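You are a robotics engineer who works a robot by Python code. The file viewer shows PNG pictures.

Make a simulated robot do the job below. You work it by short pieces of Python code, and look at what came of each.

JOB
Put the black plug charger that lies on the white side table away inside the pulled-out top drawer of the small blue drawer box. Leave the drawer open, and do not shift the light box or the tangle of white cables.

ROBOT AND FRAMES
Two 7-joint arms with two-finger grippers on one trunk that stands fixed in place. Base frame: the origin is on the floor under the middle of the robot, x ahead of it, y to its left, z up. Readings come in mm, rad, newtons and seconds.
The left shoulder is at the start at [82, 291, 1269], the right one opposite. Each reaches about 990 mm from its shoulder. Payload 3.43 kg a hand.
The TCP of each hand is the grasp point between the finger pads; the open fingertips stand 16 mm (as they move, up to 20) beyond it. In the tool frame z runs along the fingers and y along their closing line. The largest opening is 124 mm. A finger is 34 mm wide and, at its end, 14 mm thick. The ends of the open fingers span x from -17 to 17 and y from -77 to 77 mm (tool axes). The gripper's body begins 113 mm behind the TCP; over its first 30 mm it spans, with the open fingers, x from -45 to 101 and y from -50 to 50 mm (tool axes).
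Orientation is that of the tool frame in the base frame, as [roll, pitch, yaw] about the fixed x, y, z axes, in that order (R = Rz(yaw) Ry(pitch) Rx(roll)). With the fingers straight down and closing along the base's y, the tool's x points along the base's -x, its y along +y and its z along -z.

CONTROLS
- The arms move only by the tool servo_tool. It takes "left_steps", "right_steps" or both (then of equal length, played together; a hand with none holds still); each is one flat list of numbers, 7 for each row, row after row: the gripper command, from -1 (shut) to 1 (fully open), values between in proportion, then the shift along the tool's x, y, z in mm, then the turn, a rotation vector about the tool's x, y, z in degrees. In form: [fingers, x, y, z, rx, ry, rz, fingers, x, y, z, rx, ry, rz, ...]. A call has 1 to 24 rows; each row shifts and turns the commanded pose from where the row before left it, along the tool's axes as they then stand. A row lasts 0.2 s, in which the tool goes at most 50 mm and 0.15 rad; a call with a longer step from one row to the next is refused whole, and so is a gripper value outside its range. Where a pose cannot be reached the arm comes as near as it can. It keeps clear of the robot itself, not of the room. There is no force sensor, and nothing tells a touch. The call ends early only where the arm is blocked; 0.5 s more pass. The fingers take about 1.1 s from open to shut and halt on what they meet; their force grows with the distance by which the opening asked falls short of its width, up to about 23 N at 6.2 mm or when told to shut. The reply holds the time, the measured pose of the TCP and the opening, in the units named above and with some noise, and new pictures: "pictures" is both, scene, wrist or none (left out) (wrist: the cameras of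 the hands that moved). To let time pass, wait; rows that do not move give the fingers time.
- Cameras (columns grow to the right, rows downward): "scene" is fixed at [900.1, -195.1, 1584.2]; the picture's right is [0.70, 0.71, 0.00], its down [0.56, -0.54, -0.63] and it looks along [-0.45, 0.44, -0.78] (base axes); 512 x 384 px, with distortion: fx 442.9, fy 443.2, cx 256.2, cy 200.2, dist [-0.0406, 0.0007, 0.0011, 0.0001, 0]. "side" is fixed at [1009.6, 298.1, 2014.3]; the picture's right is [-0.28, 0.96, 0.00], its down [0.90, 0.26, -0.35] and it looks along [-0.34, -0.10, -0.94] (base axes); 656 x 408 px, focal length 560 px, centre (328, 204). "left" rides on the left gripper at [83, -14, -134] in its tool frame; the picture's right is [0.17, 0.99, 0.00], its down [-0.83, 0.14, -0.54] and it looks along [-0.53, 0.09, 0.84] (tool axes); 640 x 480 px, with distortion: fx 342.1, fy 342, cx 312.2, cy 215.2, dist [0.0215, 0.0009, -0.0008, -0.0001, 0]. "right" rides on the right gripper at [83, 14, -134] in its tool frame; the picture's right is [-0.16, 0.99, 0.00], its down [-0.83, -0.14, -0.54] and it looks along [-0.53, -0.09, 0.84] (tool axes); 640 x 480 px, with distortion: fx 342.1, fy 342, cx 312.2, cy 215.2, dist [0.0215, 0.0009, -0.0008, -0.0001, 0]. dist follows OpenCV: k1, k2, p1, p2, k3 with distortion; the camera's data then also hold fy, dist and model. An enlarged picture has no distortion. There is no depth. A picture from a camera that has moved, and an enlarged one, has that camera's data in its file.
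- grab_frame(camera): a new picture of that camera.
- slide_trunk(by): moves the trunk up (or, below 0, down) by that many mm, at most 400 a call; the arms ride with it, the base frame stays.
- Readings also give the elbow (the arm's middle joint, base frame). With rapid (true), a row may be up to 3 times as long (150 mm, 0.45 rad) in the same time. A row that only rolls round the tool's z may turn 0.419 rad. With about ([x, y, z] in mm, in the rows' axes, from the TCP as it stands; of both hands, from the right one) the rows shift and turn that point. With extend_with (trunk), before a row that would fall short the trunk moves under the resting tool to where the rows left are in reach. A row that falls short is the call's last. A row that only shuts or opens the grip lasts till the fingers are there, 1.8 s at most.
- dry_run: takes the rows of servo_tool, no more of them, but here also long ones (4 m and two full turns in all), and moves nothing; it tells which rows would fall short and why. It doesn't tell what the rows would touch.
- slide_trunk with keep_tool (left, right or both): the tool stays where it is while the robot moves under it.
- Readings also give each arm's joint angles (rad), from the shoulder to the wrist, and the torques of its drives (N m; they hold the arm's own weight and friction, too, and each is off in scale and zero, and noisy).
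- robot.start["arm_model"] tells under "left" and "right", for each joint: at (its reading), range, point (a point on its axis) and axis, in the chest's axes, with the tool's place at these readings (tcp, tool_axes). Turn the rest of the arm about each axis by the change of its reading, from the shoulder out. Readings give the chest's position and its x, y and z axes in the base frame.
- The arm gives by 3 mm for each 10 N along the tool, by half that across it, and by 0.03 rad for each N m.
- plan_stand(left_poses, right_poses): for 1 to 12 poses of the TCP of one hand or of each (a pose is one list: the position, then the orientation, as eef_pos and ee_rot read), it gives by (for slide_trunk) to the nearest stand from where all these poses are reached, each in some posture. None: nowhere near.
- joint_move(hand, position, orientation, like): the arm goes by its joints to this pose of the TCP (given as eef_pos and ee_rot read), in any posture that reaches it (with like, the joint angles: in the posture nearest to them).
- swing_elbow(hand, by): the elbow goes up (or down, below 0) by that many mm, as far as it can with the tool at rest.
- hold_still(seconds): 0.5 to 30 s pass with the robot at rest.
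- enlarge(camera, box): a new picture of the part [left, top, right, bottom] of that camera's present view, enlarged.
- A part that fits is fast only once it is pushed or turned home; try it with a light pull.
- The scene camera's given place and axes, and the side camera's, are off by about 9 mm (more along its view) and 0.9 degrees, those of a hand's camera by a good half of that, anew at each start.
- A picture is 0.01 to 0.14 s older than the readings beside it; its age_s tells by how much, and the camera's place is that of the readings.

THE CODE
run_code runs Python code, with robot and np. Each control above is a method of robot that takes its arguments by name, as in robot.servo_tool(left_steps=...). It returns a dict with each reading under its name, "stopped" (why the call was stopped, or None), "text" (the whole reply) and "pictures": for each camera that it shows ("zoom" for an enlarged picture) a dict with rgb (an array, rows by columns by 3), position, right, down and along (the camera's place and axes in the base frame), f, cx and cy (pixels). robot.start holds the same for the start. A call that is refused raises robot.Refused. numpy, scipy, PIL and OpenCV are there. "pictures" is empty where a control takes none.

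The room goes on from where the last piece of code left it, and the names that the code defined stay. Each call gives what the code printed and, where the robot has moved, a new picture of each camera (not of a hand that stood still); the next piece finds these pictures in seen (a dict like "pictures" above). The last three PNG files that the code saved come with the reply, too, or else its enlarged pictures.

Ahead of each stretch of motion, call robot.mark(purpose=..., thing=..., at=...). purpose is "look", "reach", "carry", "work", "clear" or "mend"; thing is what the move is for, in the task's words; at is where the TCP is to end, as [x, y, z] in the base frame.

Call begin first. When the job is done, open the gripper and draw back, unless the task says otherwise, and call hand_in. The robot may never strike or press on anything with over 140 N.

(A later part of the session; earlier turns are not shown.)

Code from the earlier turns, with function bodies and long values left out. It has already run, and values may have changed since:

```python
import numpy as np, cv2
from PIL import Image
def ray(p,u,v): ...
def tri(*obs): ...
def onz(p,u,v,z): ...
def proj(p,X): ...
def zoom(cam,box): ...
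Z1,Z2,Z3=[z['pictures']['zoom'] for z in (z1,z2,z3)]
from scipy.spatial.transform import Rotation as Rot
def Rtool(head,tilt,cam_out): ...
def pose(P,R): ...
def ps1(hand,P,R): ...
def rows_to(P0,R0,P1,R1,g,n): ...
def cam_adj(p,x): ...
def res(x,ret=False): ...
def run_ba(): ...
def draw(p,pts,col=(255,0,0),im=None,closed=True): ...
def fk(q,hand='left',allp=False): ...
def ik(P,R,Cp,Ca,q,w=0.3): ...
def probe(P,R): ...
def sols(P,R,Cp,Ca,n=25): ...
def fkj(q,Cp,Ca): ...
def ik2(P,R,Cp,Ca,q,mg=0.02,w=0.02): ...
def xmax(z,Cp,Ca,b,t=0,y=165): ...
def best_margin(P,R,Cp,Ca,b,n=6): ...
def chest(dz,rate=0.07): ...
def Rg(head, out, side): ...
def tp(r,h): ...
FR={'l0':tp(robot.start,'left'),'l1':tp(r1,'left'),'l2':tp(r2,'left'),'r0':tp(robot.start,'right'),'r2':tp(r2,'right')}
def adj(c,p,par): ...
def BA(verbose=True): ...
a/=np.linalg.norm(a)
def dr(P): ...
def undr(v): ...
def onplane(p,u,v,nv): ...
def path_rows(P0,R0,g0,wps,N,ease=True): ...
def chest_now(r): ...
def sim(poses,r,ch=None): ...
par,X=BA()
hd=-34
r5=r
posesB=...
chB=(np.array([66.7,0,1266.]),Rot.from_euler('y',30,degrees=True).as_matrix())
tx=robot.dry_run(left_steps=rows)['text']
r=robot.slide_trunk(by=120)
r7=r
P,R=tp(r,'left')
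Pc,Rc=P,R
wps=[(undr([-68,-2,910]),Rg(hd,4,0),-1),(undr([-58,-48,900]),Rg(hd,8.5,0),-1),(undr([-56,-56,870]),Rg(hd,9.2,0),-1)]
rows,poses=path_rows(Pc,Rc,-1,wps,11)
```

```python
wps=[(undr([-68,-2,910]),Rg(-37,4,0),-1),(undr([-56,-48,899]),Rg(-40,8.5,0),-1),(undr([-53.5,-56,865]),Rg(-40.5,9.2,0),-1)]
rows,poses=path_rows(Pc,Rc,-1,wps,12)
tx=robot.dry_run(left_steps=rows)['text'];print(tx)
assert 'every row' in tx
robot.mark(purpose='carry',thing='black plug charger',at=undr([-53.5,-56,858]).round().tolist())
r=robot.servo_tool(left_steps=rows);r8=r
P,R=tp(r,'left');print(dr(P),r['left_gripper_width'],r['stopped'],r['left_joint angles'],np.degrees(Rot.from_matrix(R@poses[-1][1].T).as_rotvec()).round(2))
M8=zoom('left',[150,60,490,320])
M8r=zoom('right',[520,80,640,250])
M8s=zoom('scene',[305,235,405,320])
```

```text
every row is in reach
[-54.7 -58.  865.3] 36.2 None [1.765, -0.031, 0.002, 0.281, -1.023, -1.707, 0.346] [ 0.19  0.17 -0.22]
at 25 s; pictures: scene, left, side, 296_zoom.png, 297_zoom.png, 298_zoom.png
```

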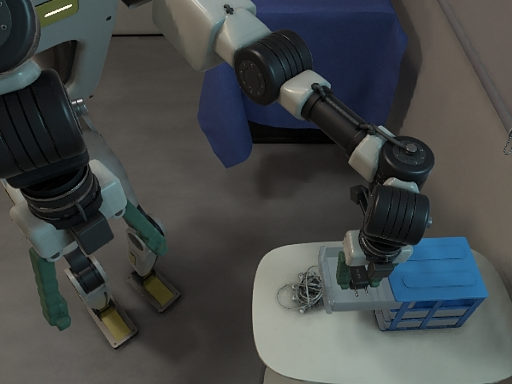

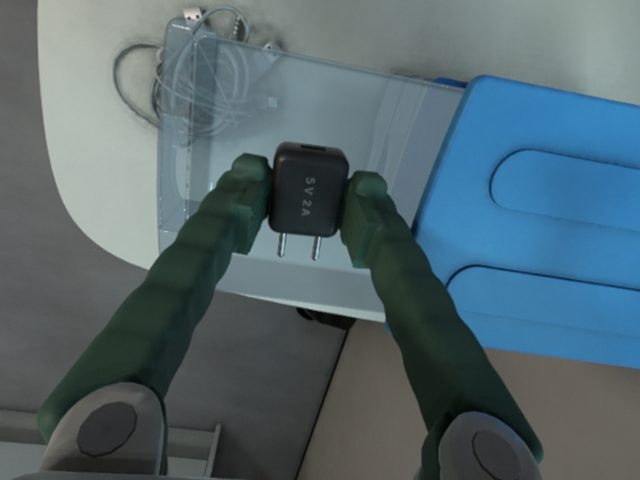

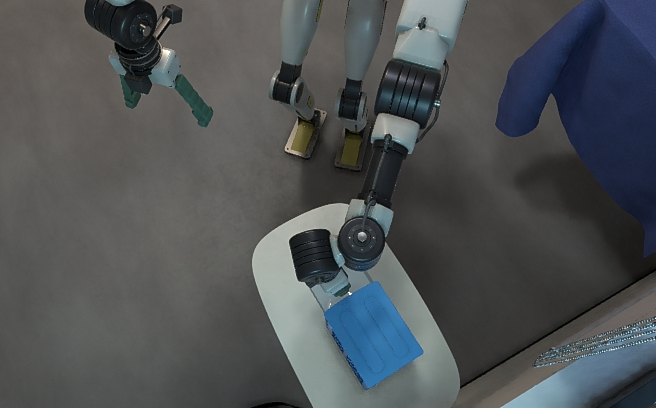

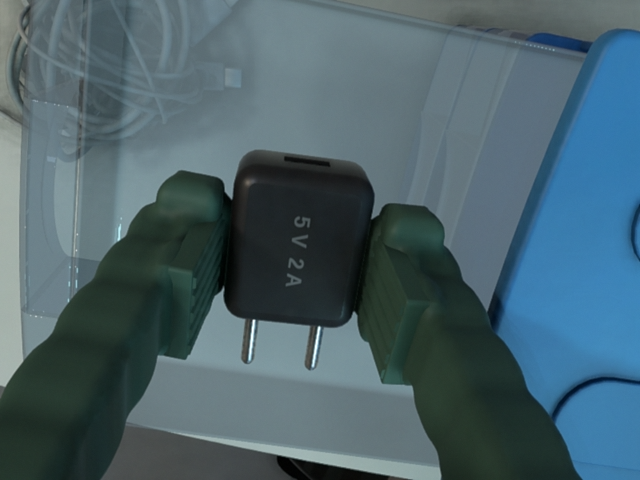

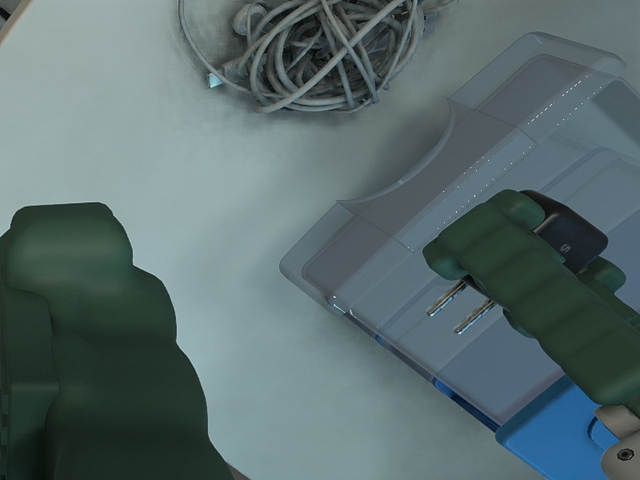

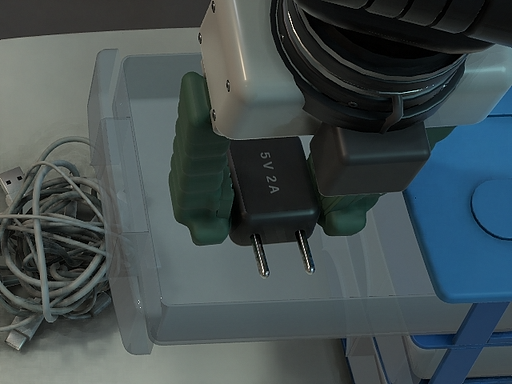

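```python
FR['l8']=tp(r8,'left');FR['r8']=tp(r8,'right')
pl=adj('l8',M8,par);pS=adj('scene',M8s,par);pr=adj('r8',M8r,par)
for nm,ob in (('V',((pl,299,241),(pS,269,169))),('A',((pl,293,281),(pS,273,189))),('pL',((pl,247,360),(pS,265,273),(pr,430,313))),('pR',((pl,311,367),(pS,310,269),(pr,459,331)))):
    Xx,e=tri(*ob);print(nm,dr(Xx),e)
print('floor edge',[onplane(pl,u,v,nv) for nv in(-5,-6) for u,v in ((200,362),(380,389))])
print('rim',[onplane(pl,u,v,-4) for u,v in ((140,426),(420,474))])
P,R=tp(r5,'left');P8,R8=FR['l8']
for k in('V','A','pL','pR'):print(k,'by grip',dr(P8+R8@R.T@(X[k]-P)))
```

```text
V [-54.6 -65.6 861.1] [0.1, 0.1]
A [-54.7 -55.1 862.7] [0.5, 0.5]
pL [-62.1 -23.3 851.1] [0.5, 0.2, 0.5]
pR [-43.3 -24.5 851.5] [0.6, 0.6, 0.8]
floor edge [array([-76.6,  -5. , 826.5]), array([-13.6,  -5. , 826.6]), array([-76.5,  -6. , 828.1]), array([-14.1,  -6. , 828.3])]
rim [array([-88.9,  -4. , 864. ]), array([ -7.4,  -4. , 868.4])]
V by grip [-56.  -67.5 861.8]
A by grip [-55.8 -56.3 861.9]
pL by grip [-62.8 -24.  850.3]
pR by grip [-43.9 -25.1 850.4]
at 25 s; pictures: none, as the robot has not moved
```

```python
Pc,Rc=tp(r8,'left')
d=Rc.T@(np.array([0,0,-8.5])+0.8*a)
rows=[]
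for f in (0.4,0.4,0.2):rows+=[-1]+[float(x) for x in d*f]+[0,0,0]
print(robot.dry_run(left_steps=rows)['text'])
r=robot.servo_tool(left_steps=rows);r9=r
P,R=tp(r,'left');print(dr(P),r['left_gripper_width'],r['stopped'])
if 855<P[2]<859.5:
    robot.mark(purpose='clear',thing='black plug charger',at=P.round().tolist())
    r=robot.servo_tool(left_steps=[-0.22,0,0,0,0,0,0]);r10=r
    print(dr(tp(r,'left')[0]),r['left_gripper_width'])
M9=zoom('left',[150,60,490,320])
M9s=zoom('scene',[305,235,405,320])
```

```text
every row is in reach
[-54.9 -55.6 856.5] 36.2 None
[-55.  -55.5 856.4] 47.8
at 27 s; pictures: scene, left, side, 303_zoom.png, 304_zoom.png
```

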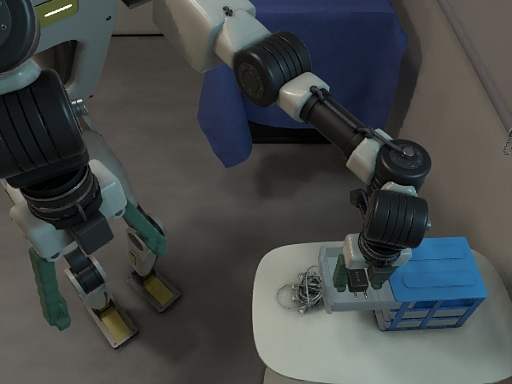

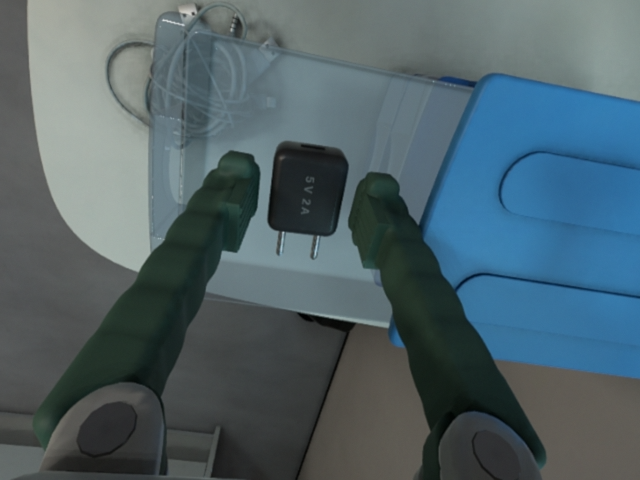

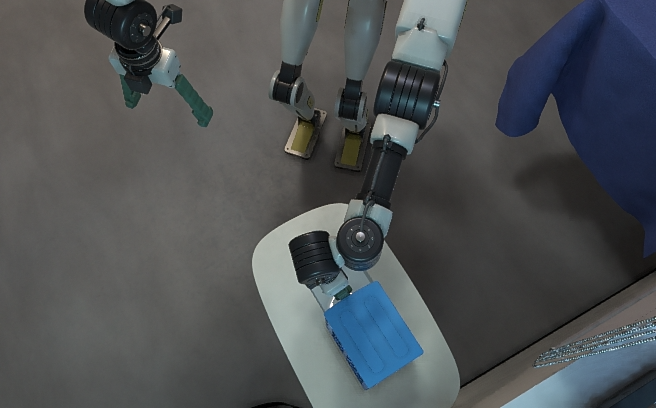

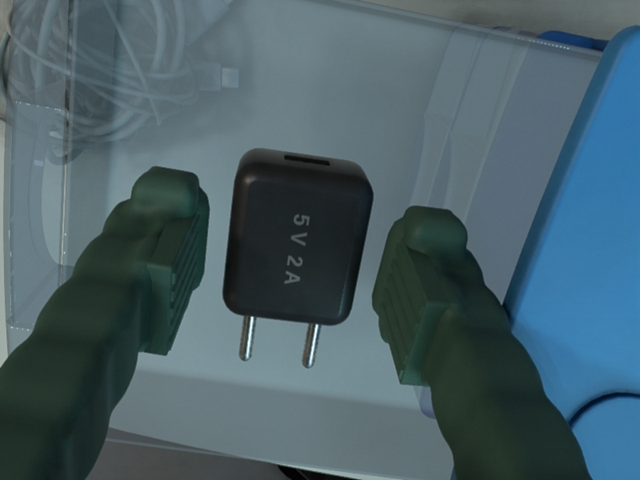

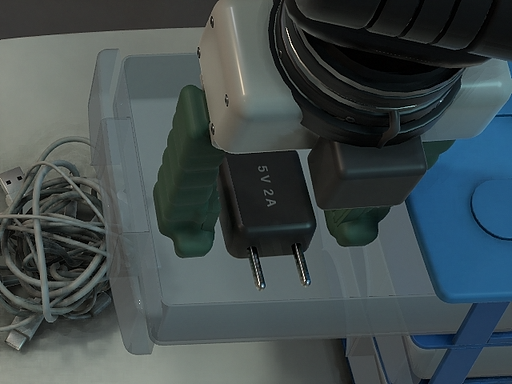

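```python
Pc,Rc=tp(r10,'left')
ok=None
for Pend,Rend in (([700,215,1000],Rtool(-30,-22,False)),([720,210,995],Rtool(-35,-15,False)),([745,205,985],Rtool(-40,5,False))):
    wps=[(undr([-55,-55,882]),Rg(-40.5,9,0),-0.22),(undr([-56,-54,912]),Rg(-40.5,8,0),-0.22),(np.array(Pend,float),Rend,1)]
    rows,poses=path_rows(Pc,Rc,-0.22,wps,13)
    tx=robot.dry_run(left_steps=rows)['text'];print(Pend,tx)
    if 'every row' in tx: ok=Pend;break
sim(poses,r10);print(np.array(rows).reshape(-1,7)[:,0].round(2))
```

```text
[700, 215, 1000] left hand would fall short: row 7, 8, 9, 10, 11, 12, 13 (row 7: joint 5 at its end (1 is at the shoulder); short by 14.0 mm and 0.052 rad; another posture of the arm reaches the last pose; with extend_with the robot looks for a place from which the rows are in reach)
[720, 210, 995] left hand would fall short: row 8, 9, 10, 11, 12, 13 (row 8: joint 5, 6 at its end (1 is at the shoulder); short by 15.0 mm and 0.052 rad; another posture of the arm reaches the last pose; with extend_with the robot looks for a place from which the rows are in reach)
[745, 205, 985] every row is in reach
[-54.9 -55.4 861.5] 0.0 [ 1.76 -0.03 -0.01  0.28 -1.   -1.7   0.33]
[-54.9 -55.3 869.3] 0.0 [ 1.77 -0.03  0.01  0.28 -1.03 -1.71  0.35]
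[-55.  -55.1 879.1] 0.0 [ 1.78 -0.03  0.03  0.27 -1.07 -1.73  0.39]
[-55.2 -54.8 890.5] 0.0 [ 1.8  -0.03  0.06  0.26 -1.12 -1.75  0.43]
[-55.6 -54.4 903. ] 0.0 [ 1.83 -0.03  0.09  0.24 -1.17 -1.78  0.48]
[-56.2 -53.8 915.9] 0.0 [ 1.85 -0.03  0.13  0.23 -1.22 -1.8   0.53]
[-57.3 -52.4 928.9] 0.0 [ 1.87 -0.03  0.15  0.21 -1.27 -1.82  0.57]
[-58.9 -50.4 941.7] 0.0 [ 1.9  -0.04  0.17  0.18 -1.3  -1.84  0.6 ]
[-60.8 -47.8 953.6] 0.0 [ 1.93 -0.04  0.19  0.16 -1.32 -1.84  0.63]
[-62.9 -45.  964.3] 0.0 [ 1.95 -0.04  0.2   0.14 -1.34 -1.85  0.65]
[-64.9 -42.3 973.4] 0.0 [ 1.97 -0.04  0.21  0.12 -1.34 -1.86  0.67]
[-66.5 -40.  980.4] 0.0 [ 1.99 -0.04  0.22  0.11 -1.35 -1.86  0.68]
[-67.7 -38.4 985. ] 0.0 [ 2.   -0.04  0.23  0.1  -1.35 -1.86  0.68]
[-0.22 -0.22 -0.22 -0.22 -0.22 -0.22 -0.14  0.01  0.21  0.45  0.67  0.87
  1.  ]
at 27 s; pictures: scene, side
```

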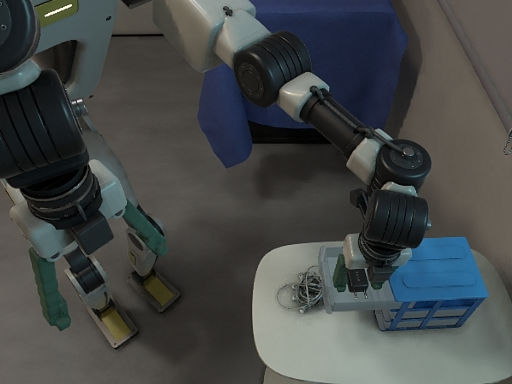

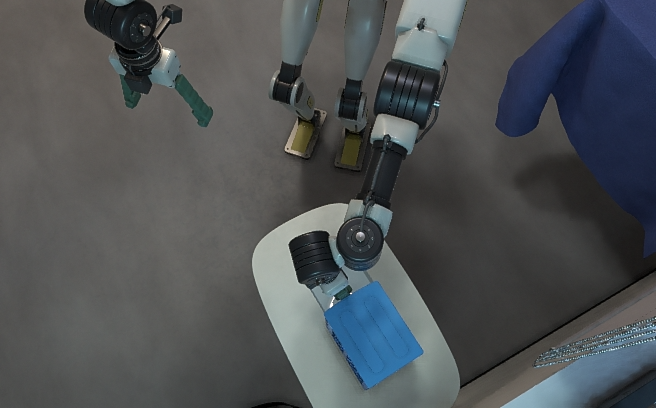

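```python
for Pend,Rend in (([755,190,1030],Rtool(-40,4,False)),([745,205,985],Rtool(-40,5,False))):
    wps=[(undr([-55,-55,882]),Rg(-40.5,9,0),-0.22),(undr([-56,-53,912]),Rg(-40.5,8,0),-0.22),(np.array(Pend,float),Rend,1)]
    rows,poses=path_rows(Pc,Rc,-0.22,wps,12)
    tx=robot.dry_run(left_steps=rows)['text'];print(Pend,tx)
    if 'every row' in tx: break
robot.mark(purpose='clear',thing='black plug charger',at=Pend)
r=robot.servo_tool(left_steps=rows);print(r['text'])
T1=zoom('scene',[256,220,512,384])
T2=zoom('right',[420,20,640,280])
b=np.hstack([Z1['rgb'],T1['rgb']]);Image.fromarray(b).save('before_after.png')
```

```text
[755, 190, 1030] every row is in reach
clock: 29.5
left_eef_pos: [755.6, 192.1, 1032.9]
left_ee_rot: [3.137, -0.064, 2.444]
left_gripper_width: 124.0
left_joint angles: [2.061, -0.063, 0.26, 0.091, -1.243, -1.892, 0.599]
left_joint torques: [34.67, 0.78, 1.77, 6.76, -0.02, -0.01, 0.19]
left_elbow: [469.8, 275.8, 1272.6]
right_eef_pos: [577.2, -136.1, 1114.4]
right_ee_rot: [3.139, 0.002, -3.141]
right_gripper_width: 124.1
right_joint angles: [2.637, 0.288, -1.843, 1.588, -1.456, 0.511, 2.829]
right_joint torques: [22.53, 2.99, 12.6, -1.19, 0.12, 0.17, 0.38]
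right_elbow: [412.2, -370.3, 1440.1]
left joints allow a turn about the tool's z of: [3.491, -2.443]
trunk travel left (down, up): [-410.0, 181.0]
chest position: [66.1, -1.0, 1265.3]
chest axes: [[0.8647, 0.0, -0.5023], [0.0, 1.0, 0.0], [0.5023, 0.0, 0.8647]]
at 30 s; pictures: scene, left, side, before_after.png
```

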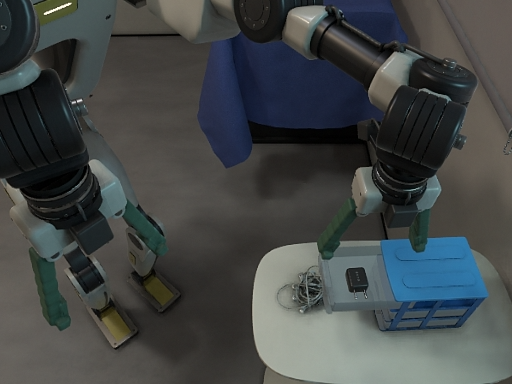

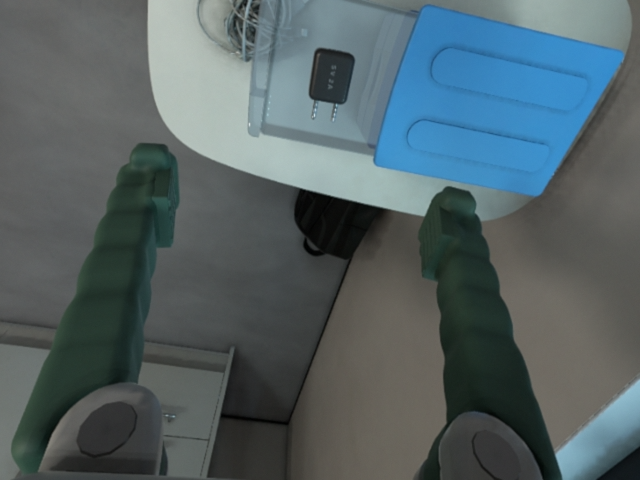

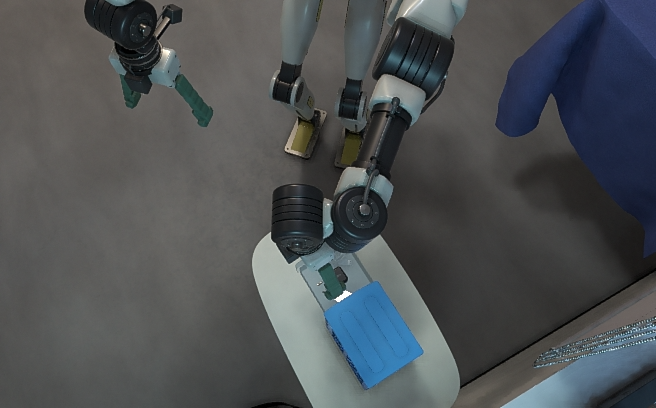

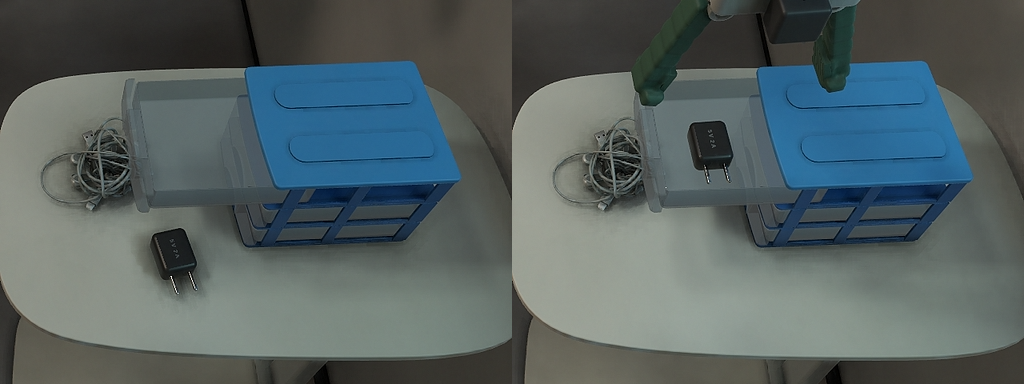

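Request:
hand_in()

```text
Handed in.
```

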